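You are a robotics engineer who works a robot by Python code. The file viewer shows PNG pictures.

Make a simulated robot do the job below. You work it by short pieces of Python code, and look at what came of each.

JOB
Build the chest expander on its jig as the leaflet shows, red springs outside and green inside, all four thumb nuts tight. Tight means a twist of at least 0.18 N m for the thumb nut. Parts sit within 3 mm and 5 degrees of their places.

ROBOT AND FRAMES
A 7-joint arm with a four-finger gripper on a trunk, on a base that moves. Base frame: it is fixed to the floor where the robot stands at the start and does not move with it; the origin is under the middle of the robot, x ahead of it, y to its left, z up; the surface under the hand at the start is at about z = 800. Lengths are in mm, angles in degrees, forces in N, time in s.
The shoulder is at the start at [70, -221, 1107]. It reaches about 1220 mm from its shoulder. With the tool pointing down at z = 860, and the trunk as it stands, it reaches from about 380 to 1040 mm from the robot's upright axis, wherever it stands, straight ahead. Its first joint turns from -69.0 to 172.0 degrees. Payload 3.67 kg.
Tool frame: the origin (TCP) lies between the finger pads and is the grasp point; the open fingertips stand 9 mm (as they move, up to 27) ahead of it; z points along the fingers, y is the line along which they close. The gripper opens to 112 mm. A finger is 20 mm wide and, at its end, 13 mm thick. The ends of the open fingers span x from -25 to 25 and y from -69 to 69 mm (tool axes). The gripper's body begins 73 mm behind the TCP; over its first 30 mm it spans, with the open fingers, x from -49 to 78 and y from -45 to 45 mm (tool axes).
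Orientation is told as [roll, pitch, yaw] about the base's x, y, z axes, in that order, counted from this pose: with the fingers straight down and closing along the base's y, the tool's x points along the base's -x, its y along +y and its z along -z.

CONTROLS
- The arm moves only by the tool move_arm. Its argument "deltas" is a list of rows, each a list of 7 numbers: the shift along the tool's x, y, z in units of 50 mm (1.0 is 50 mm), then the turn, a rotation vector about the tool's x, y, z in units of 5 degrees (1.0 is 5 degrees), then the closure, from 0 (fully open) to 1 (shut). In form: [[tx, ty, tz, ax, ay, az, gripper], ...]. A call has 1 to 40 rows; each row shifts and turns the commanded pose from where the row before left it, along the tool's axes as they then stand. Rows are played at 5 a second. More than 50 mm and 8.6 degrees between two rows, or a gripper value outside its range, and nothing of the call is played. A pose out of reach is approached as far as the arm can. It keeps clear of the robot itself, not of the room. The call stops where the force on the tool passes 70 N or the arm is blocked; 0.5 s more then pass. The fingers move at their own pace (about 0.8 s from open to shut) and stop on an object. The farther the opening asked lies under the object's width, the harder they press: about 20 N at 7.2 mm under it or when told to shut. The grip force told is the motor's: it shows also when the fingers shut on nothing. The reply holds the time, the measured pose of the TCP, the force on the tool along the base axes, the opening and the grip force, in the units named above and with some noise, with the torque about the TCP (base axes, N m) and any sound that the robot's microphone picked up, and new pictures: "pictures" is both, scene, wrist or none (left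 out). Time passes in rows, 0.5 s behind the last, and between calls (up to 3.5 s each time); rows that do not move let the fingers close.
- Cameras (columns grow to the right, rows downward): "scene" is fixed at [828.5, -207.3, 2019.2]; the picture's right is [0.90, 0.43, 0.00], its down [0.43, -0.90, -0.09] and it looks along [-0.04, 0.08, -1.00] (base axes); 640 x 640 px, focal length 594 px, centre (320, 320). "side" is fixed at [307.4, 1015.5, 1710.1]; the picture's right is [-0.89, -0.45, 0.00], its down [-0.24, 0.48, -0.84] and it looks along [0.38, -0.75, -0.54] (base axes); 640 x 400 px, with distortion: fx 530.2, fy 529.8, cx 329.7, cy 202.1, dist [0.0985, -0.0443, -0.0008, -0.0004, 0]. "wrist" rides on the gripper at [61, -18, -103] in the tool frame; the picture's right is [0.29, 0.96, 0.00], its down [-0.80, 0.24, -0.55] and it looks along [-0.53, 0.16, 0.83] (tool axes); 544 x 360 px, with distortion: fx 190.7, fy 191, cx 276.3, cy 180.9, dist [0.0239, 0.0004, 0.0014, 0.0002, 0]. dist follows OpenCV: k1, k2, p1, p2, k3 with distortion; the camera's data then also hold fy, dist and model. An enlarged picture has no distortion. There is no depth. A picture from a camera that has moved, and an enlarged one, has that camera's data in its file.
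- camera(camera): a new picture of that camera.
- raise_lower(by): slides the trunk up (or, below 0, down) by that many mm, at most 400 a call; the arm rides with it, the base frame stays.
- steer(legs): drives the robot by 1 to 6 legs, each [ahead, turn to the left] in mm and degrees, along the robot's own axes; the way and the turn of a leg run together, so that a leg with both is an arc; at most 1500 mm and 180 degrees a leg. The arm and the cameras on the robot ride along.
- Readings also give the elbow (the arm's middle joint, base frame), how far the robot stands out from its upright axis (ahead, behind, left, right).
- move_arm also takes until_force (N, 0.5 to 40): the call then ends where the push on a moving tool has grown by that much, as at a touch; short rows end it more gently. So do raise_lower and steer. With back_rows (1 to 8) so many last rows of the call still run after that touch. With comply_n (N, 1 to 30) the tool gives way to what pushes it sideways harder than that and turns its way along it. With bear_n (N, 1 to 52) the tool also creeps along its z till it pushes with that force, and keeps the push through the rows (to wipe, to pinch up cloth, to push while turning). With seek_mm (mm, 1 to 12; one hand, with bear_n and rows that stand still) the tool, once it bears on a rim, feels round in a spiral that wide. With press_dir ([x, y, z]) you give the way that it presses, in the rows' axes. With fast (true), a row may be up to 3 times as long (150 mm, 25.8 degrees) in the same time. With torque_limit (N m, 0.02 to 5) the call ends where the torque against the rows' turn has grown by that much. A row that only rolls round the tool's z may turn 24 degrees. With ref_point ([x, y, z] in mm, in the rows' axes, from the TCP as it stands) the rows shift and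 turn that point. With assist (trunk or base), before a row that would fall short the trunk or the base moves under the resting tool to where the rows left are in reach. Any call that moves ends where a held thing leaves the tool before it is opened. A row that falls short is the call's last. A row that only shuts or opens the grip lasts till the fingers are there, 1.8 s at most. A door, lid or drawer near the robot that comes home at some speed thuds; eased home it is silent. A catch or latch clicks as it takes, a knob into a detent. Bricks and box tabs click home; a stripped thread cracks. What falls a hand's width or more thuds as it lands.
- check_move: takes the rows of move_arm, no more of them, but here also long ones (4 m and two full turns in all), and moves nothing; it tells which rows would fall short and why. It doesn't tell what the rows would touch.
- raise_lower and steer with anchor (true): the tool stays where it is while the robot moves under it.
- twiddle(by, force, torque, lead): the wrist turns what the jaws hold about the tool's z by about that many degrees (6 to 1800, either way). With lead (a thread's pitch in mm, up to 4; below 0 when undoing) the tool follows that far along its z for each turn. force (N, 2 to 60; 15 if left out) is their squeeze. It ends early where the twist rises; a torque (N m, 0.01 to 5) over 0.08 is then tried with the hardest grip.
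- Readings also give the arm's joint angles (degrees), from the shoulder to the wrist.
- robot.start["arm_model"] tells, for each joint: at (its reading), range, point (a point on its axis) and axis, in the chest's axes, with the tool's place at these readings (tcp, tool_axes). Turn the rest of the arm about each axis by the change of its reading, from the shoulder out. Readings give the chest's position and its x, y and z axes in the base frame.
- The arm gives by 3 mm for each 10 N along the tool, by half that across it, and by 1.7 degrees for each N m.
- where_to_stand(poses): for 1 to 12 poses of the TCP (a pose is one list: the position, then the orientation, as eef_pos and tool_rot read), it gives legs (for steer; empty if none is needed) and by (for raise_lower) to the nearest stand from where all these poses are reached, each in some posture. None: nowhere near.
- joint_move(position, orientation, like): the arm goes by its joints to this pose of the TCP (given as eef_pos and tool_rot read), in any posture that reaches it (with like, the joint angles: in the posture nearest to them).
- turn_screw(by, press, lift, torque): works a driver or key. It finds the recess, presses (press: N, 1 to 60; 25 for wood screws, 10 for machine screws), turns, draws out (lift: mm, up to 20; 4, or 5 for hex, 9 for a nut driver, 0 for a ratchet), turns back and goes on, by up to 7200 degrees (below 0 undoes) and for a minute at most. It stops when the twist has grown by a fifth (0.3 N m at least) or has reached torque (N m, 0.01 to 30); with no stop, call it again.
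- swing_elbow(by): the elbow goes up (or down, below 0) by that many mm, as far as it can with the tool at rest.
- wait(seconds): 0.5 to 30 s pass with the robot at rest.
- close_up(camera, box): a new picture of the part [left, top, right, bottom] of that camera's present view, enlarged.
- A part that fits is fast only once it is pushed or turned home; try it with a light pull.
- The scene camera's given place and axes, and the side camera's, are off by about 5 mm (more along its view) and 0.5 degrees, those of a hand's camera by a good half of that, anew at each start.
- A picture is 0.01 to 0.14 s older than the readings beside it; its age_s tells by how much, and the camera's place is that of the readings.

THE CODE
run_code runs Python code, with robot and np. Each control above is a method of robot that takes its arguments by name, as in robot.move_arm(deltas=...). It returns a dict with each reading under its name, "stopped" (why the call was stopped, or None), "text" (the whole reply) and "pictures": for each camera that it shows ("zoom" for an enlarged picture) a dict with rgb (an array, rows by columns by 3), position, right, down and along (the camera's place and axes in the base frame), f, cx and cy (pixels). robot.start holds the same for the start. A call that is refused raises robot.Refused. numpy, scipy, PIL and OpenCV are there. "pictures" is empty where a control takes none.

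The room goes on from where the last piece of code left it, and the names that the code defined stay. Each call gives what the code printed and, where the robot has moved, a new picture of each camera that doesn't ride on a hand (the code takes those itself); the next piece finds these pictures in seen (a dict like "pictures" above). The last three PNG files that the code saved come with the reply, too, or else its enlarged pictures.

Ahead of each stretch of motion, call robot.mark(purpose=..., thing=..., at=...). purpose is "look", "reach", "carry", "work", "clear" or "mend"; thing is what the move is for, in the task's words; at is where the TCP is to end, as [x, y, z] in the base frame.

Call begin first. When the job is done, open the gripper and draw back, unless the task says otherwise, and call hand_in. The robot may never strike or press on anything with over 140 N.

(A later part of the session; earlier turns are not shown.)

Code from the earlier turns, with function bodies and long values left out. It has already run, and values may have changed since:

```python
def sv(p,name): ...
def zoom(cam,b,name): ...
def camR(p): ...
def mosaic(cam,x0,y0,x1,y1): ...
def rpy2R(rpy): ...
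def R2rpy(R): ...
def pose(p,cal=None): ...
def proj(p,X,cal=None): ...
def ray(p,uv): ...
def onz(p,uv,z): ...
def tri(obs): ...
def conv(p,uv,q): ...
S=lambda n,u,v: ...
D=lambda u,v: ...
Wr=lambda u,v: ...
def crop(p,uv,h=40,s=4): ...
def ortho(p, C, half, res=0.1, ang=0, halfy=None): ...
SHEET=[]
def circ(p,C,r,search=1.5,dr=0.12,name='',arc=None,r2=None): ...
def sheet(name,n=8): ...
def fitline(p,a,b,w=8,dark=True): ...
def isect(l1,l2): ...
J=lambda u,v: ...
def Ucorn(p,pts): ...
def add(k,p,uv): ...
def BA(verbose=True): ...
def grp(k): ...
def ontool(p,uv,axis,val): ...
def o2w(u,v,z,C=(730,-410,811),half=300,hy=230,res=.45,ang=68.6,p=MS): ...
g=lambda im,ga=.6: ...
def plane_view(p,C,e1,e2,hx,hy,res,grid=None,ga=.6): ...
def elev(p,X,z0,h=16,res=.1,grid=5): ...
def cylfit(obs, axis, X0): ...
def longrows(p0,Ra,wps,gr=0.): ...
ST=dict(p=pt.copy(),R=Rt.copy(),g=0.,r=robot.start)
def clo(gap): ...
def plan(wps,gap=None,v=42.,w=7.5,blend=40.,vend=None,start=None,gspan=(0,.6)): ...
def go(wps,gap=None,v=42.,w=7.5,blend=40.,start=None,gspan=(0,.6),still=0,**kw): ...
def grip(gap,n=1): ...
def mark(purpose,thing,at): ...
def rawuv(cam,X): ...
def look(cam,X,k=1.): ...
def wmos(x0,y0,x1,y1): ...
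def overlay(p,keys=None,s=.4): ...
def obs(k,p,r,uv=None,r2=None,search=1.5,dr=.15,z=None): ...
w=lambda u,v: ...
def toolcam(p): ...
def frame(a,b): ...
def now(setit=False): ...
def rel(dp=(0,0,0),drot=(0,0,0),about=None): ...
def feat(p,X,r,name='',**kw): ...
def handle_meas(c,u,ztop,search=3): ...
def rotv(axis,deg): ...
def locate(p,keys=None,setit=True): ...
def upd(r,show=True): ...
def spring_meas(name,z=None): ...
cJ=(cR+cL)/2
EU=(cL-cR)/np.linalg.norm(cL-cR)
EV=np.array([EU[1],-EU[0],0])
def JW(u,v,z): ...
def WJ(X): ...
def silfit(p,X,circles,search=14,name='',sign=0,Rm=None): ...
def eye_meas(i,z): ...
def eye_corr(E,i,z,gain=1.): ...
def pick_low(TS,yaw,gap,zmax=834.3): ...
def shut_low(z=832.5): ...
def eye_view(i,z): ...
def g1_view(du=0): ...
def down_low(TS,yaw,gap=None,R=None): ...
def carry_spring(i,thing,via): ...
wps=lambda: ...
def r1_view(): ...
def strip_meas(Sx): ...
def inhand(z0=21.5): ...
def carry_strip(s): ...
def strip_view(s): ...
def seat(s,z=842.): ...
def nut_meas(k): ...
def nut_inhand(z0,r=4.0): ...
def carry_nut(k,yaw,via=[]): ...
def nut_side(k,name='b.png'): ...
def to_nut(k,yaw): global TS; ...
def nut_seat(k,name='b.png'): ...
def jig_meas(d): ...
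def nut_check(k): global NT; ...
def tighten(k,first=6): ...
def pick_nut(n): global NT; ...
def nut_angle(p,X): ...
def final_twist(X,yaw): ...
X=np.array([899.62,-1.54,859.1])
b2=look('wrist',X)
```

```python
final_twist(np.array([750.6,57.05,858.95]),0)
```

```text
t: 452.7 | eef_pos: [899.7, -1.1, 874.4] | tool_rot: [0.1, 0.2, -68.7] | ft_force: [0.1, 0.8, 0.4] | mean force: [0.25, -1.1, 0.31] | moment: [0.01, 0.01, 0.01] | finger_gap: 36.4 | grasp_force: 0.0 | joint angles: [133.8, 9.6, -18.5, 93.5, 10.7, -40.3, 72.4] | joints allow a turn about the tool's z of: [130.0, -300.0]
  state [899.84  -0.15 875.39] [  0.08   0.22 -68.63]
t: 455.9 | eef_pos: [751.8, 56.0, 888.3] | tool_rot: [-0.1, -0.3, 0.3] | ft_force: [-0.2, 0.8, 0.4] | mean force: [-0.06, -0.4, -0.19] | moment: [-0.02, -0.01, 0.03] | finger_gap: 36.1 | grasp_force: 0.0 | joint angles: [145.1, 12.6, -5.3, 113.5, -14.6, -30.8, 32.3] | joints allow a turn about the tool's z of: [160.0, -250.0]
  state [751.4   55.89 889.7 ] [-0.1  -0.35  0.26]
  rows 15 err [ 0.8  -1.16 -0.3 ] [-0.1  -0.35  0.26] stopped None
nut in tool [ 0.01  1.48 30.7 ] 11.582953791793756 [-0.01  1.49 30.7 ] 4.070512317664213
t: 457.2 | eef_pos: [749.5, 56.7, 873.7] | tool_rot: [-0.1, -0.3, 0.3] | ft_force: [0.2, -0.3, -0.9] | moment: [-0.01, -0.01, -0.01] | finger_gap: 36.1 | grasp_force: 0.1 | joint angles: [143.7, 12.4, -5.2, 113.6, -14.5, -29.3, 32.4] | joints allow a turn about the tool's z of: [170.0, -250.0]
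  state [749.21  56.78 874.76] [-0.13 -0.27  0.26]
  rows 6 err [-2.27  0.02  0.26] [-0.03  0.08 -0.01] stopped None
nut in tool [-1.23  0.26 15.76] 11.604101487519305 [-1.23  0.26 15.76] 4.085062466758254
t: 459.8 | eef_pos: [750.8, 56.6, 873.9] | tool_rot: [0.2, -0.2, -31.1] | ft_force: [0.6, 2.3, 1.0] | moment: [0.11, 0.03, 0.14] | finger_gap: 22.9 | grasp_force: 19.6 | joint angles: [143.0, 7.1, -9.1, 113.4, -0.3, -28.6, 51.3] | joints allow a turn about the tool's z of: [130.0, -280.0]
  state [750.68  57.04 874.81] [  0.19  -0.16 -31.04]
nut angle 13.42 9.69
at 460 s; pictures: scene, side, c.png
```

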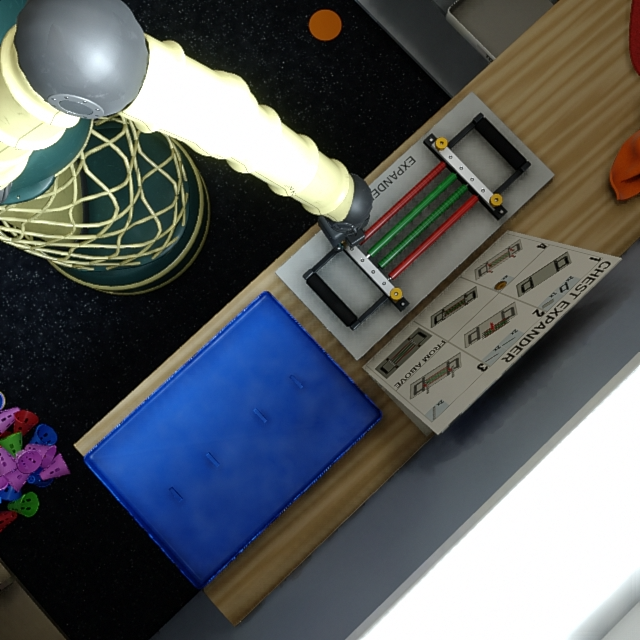

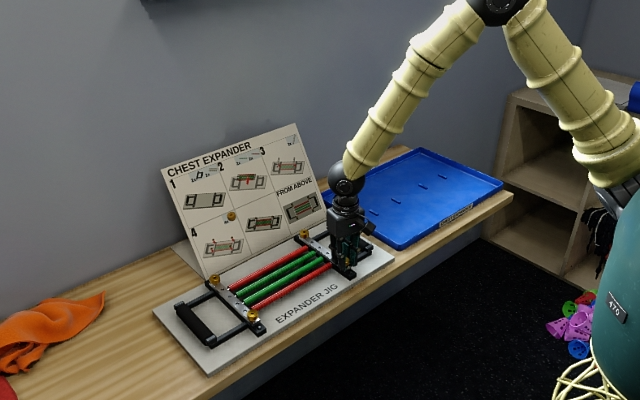

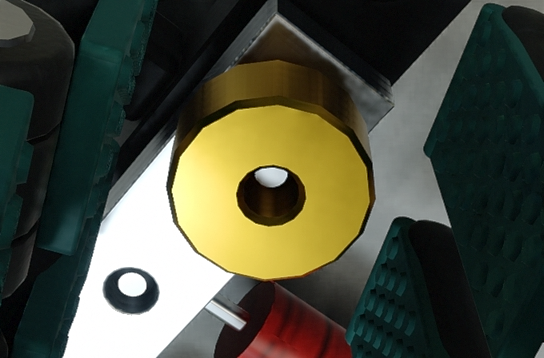

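```python
X=np.array([750.6,57.05,858.95])
r=upd(robot.move_arm(deltas=[[0,0,0,0,0,.8,1.]]*3))
b2=look('wrist',X); an=nut_angle(b2,X); print(an)
assert 6.5<an<10.5
TE=np.array([665,-20,1040.]); mark('clear','thumb nut',TE)
grip(40)
go([rel([0,0,70]),(TE,None)],gap=112,gspan=(.3,1),blend=35,still=2)
for k in ('JR0','JR5','JL0','JL5'): nut_seat(k,'d.png')
SHEET.clear(); jig_meas(dict(R=(1,2,3,4),L=(1,2,3,4))); seat('R'); seat('L')
MF=mosaic('scene',275,90,560,365); sv(plane_view(MF,np.r_[cJ[:2],832],EU,-EV,300,135,.45,None,.85),'e.png')
sv(g(look('side',cJ,2.4)['rgb'],.85),'f.png')
```

```text
t: 460.7 | eef_pos: [751.1, 56.3, 873.8] | tool_rot: [0.1, 0.0, -43.0] | ft_force: [-2.1, 1.0, 0.4] | moment: [0.01, 0.07, 0.14] | finger_gap: 22.9 | grasp_force: 19.7 | joint angles: [142.5, 5.2, -10.7, 113.2, 5.1, -29.1, 58.5] | joints allow a turn about the tool's z of: [120.0, -290.0]
  state [750.94  57.23 874.81] [  0.03   0.04 -42.96]
9.35
t: 461.3 | eef_pos: [752.7, 54.4, 874.3] | tool_rot: [-0.2, -0.3, -43.3] | ft_force: [0.6, 0.5, 0.9] | mean force: [-0.65, 1.13, 0.04] | moment: [-0.01, 0.01, 0.0] | finger_gap: 40.0 | grasp_force: 0.0 | joint angles: [142.4, 4.8, -10.9, 113.2, 5.1, -29.1, 58.7] | joints allow a turn about the tool's z of: [120.0, -290.0]
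  state [752.31  55.22 875.28] [ -0.2   -0.2  -43.23]
t: 463.8 | eef_pos: [663.7, -20.7, 1037.9] | tool_rot: [0.2, -0.4, -43.2] | ft_force: [0.6, -0.4, 0.0] | mean force: [-0.11, -0.08, 0.41] | moment: [-0.01, -0.02, -0.02] | finger_gap: 112.1 | grasp_force: 0.1 | joint angles: [165.6, 2.8, -16.6, 125.4, 1.8, -39.8, 56.6] | joints allow a turn about the tool's z of: [80.0, -260.0]
  state [ 663.26  -20.28 1038.6 ] [  0.12  -0.37 -43.17]
  rows 10 err [-1.74 -0.28 -1.4 ] [ 0.11 -0.34  0.06] stopped None
JR0 nut top [750.9   56.84 858.87] [-1.13  0.33  6.17] [0.04, 0.04]
JR5 nut top [899.89  -2.01 859.08] [ 0.07 -0.81  6.38] [0.05, 0.05]
JL0 nut top [852.65 318.3  858.95] [-0.39  0.25  6.26] [0.03, 0.03]
JL5 nut top [1001.36  258.98  859.1 ] [-0.53 -0.8   6.41] [0.04, 0.04]
R moved [(1, -0.35, 0.43), (2, -0.32, 0.43), (3, -0.33, 0.42), (4, -0.33, 0.45)]
   [[-139.86, -48.59], [-139.95, -16.56], [-140.08, 15.51], [-140.19, 47.54]]
L moved [(1, 0.05, -0.14), (2, -0.19, -0.14), (3, -0.39, -0.13), (4, -0.6, -0.13)]
   [[140.68, -48.87], [140.44, -16.86], [140.23, 15.23], [140.01, 47.24]]
1 [ -0.03  -0.13 841.81] [0.03, 0.03]
2 [ -0.2   -0.11 841.83] [0.04, 0.04]
3 [ -0.29  -0.11 841.86] [0.01, 0.01]
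4 [ -0.42  -0.12 841.92] [0.01, 0.01]
1 [ -0.42  -0.33 841.86] [0.07, 0.07]
2 [ -0.31  -0.32 841.91] [0.09, 0.09]
3 [ -0.22  -0.34 841.91] [0.06, 0.06]
4 [ -0.14  -0.31 841.94] [0.05, 0.05]
at 464 s; pictures: scene, side, b.png, e.png, f.png
```

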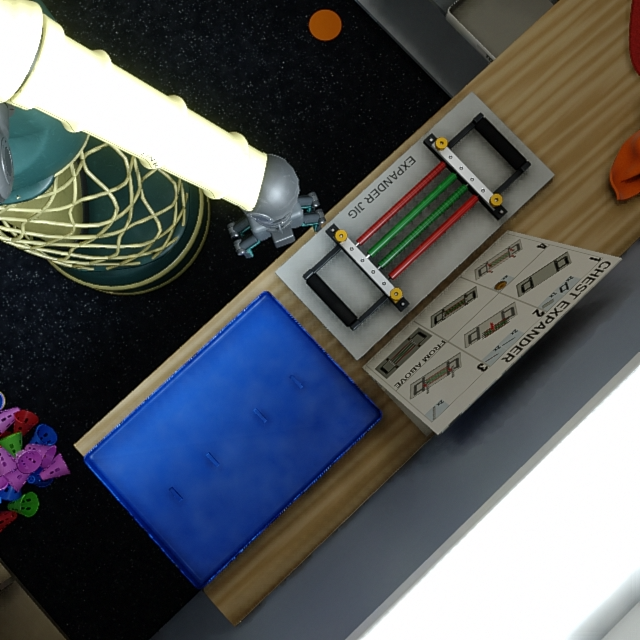

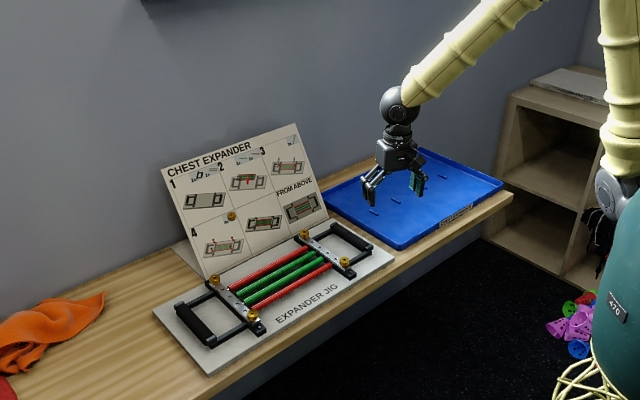

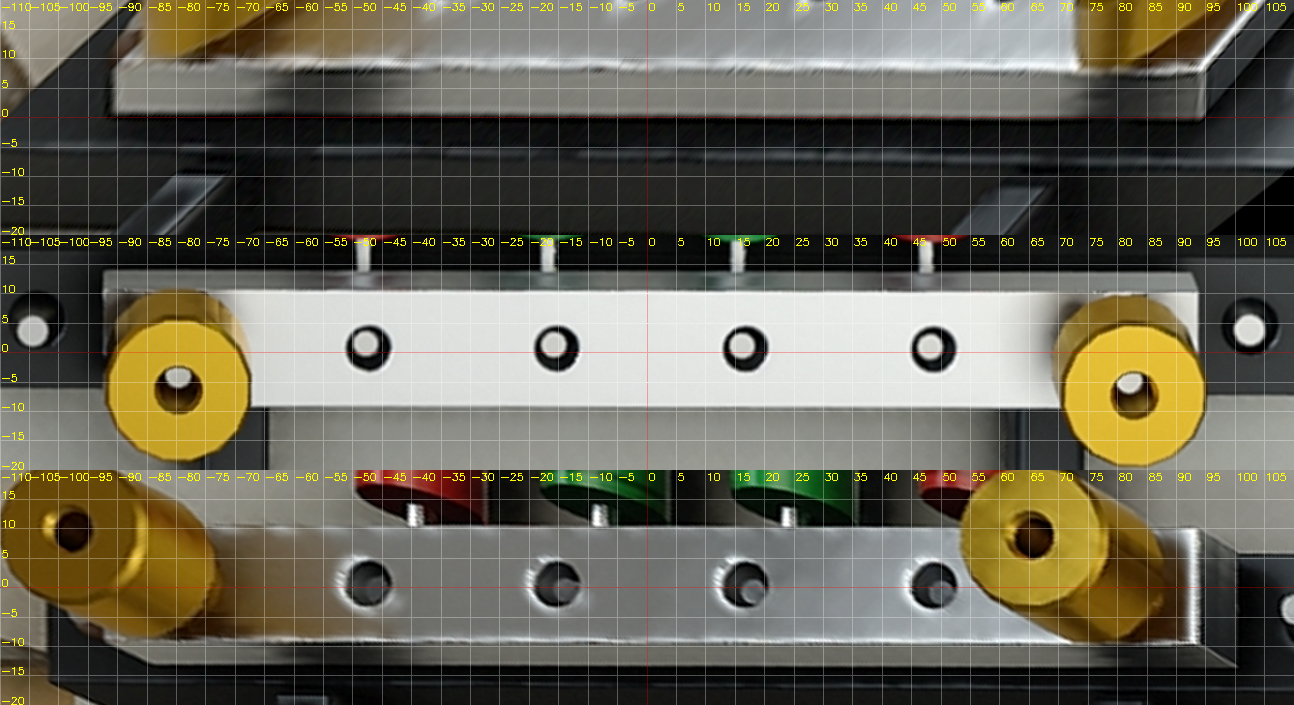

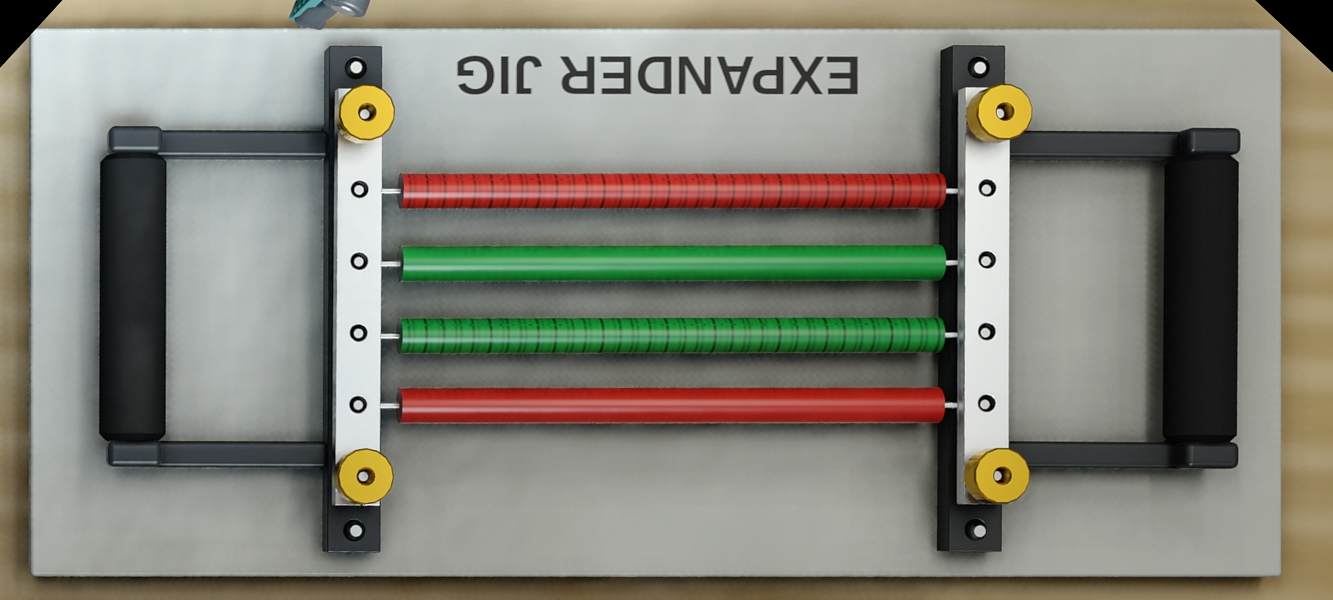

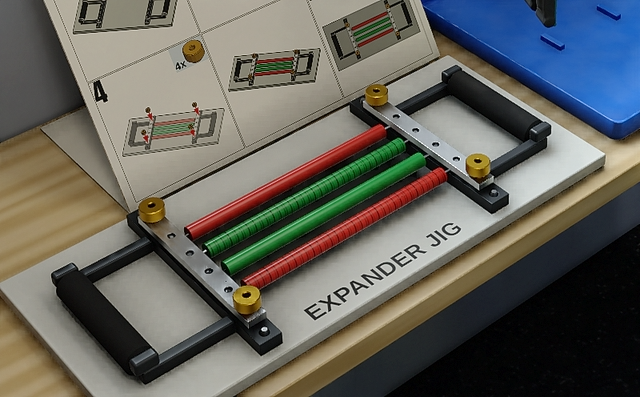

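Request:
hand_in()

```text
Handed in.
```

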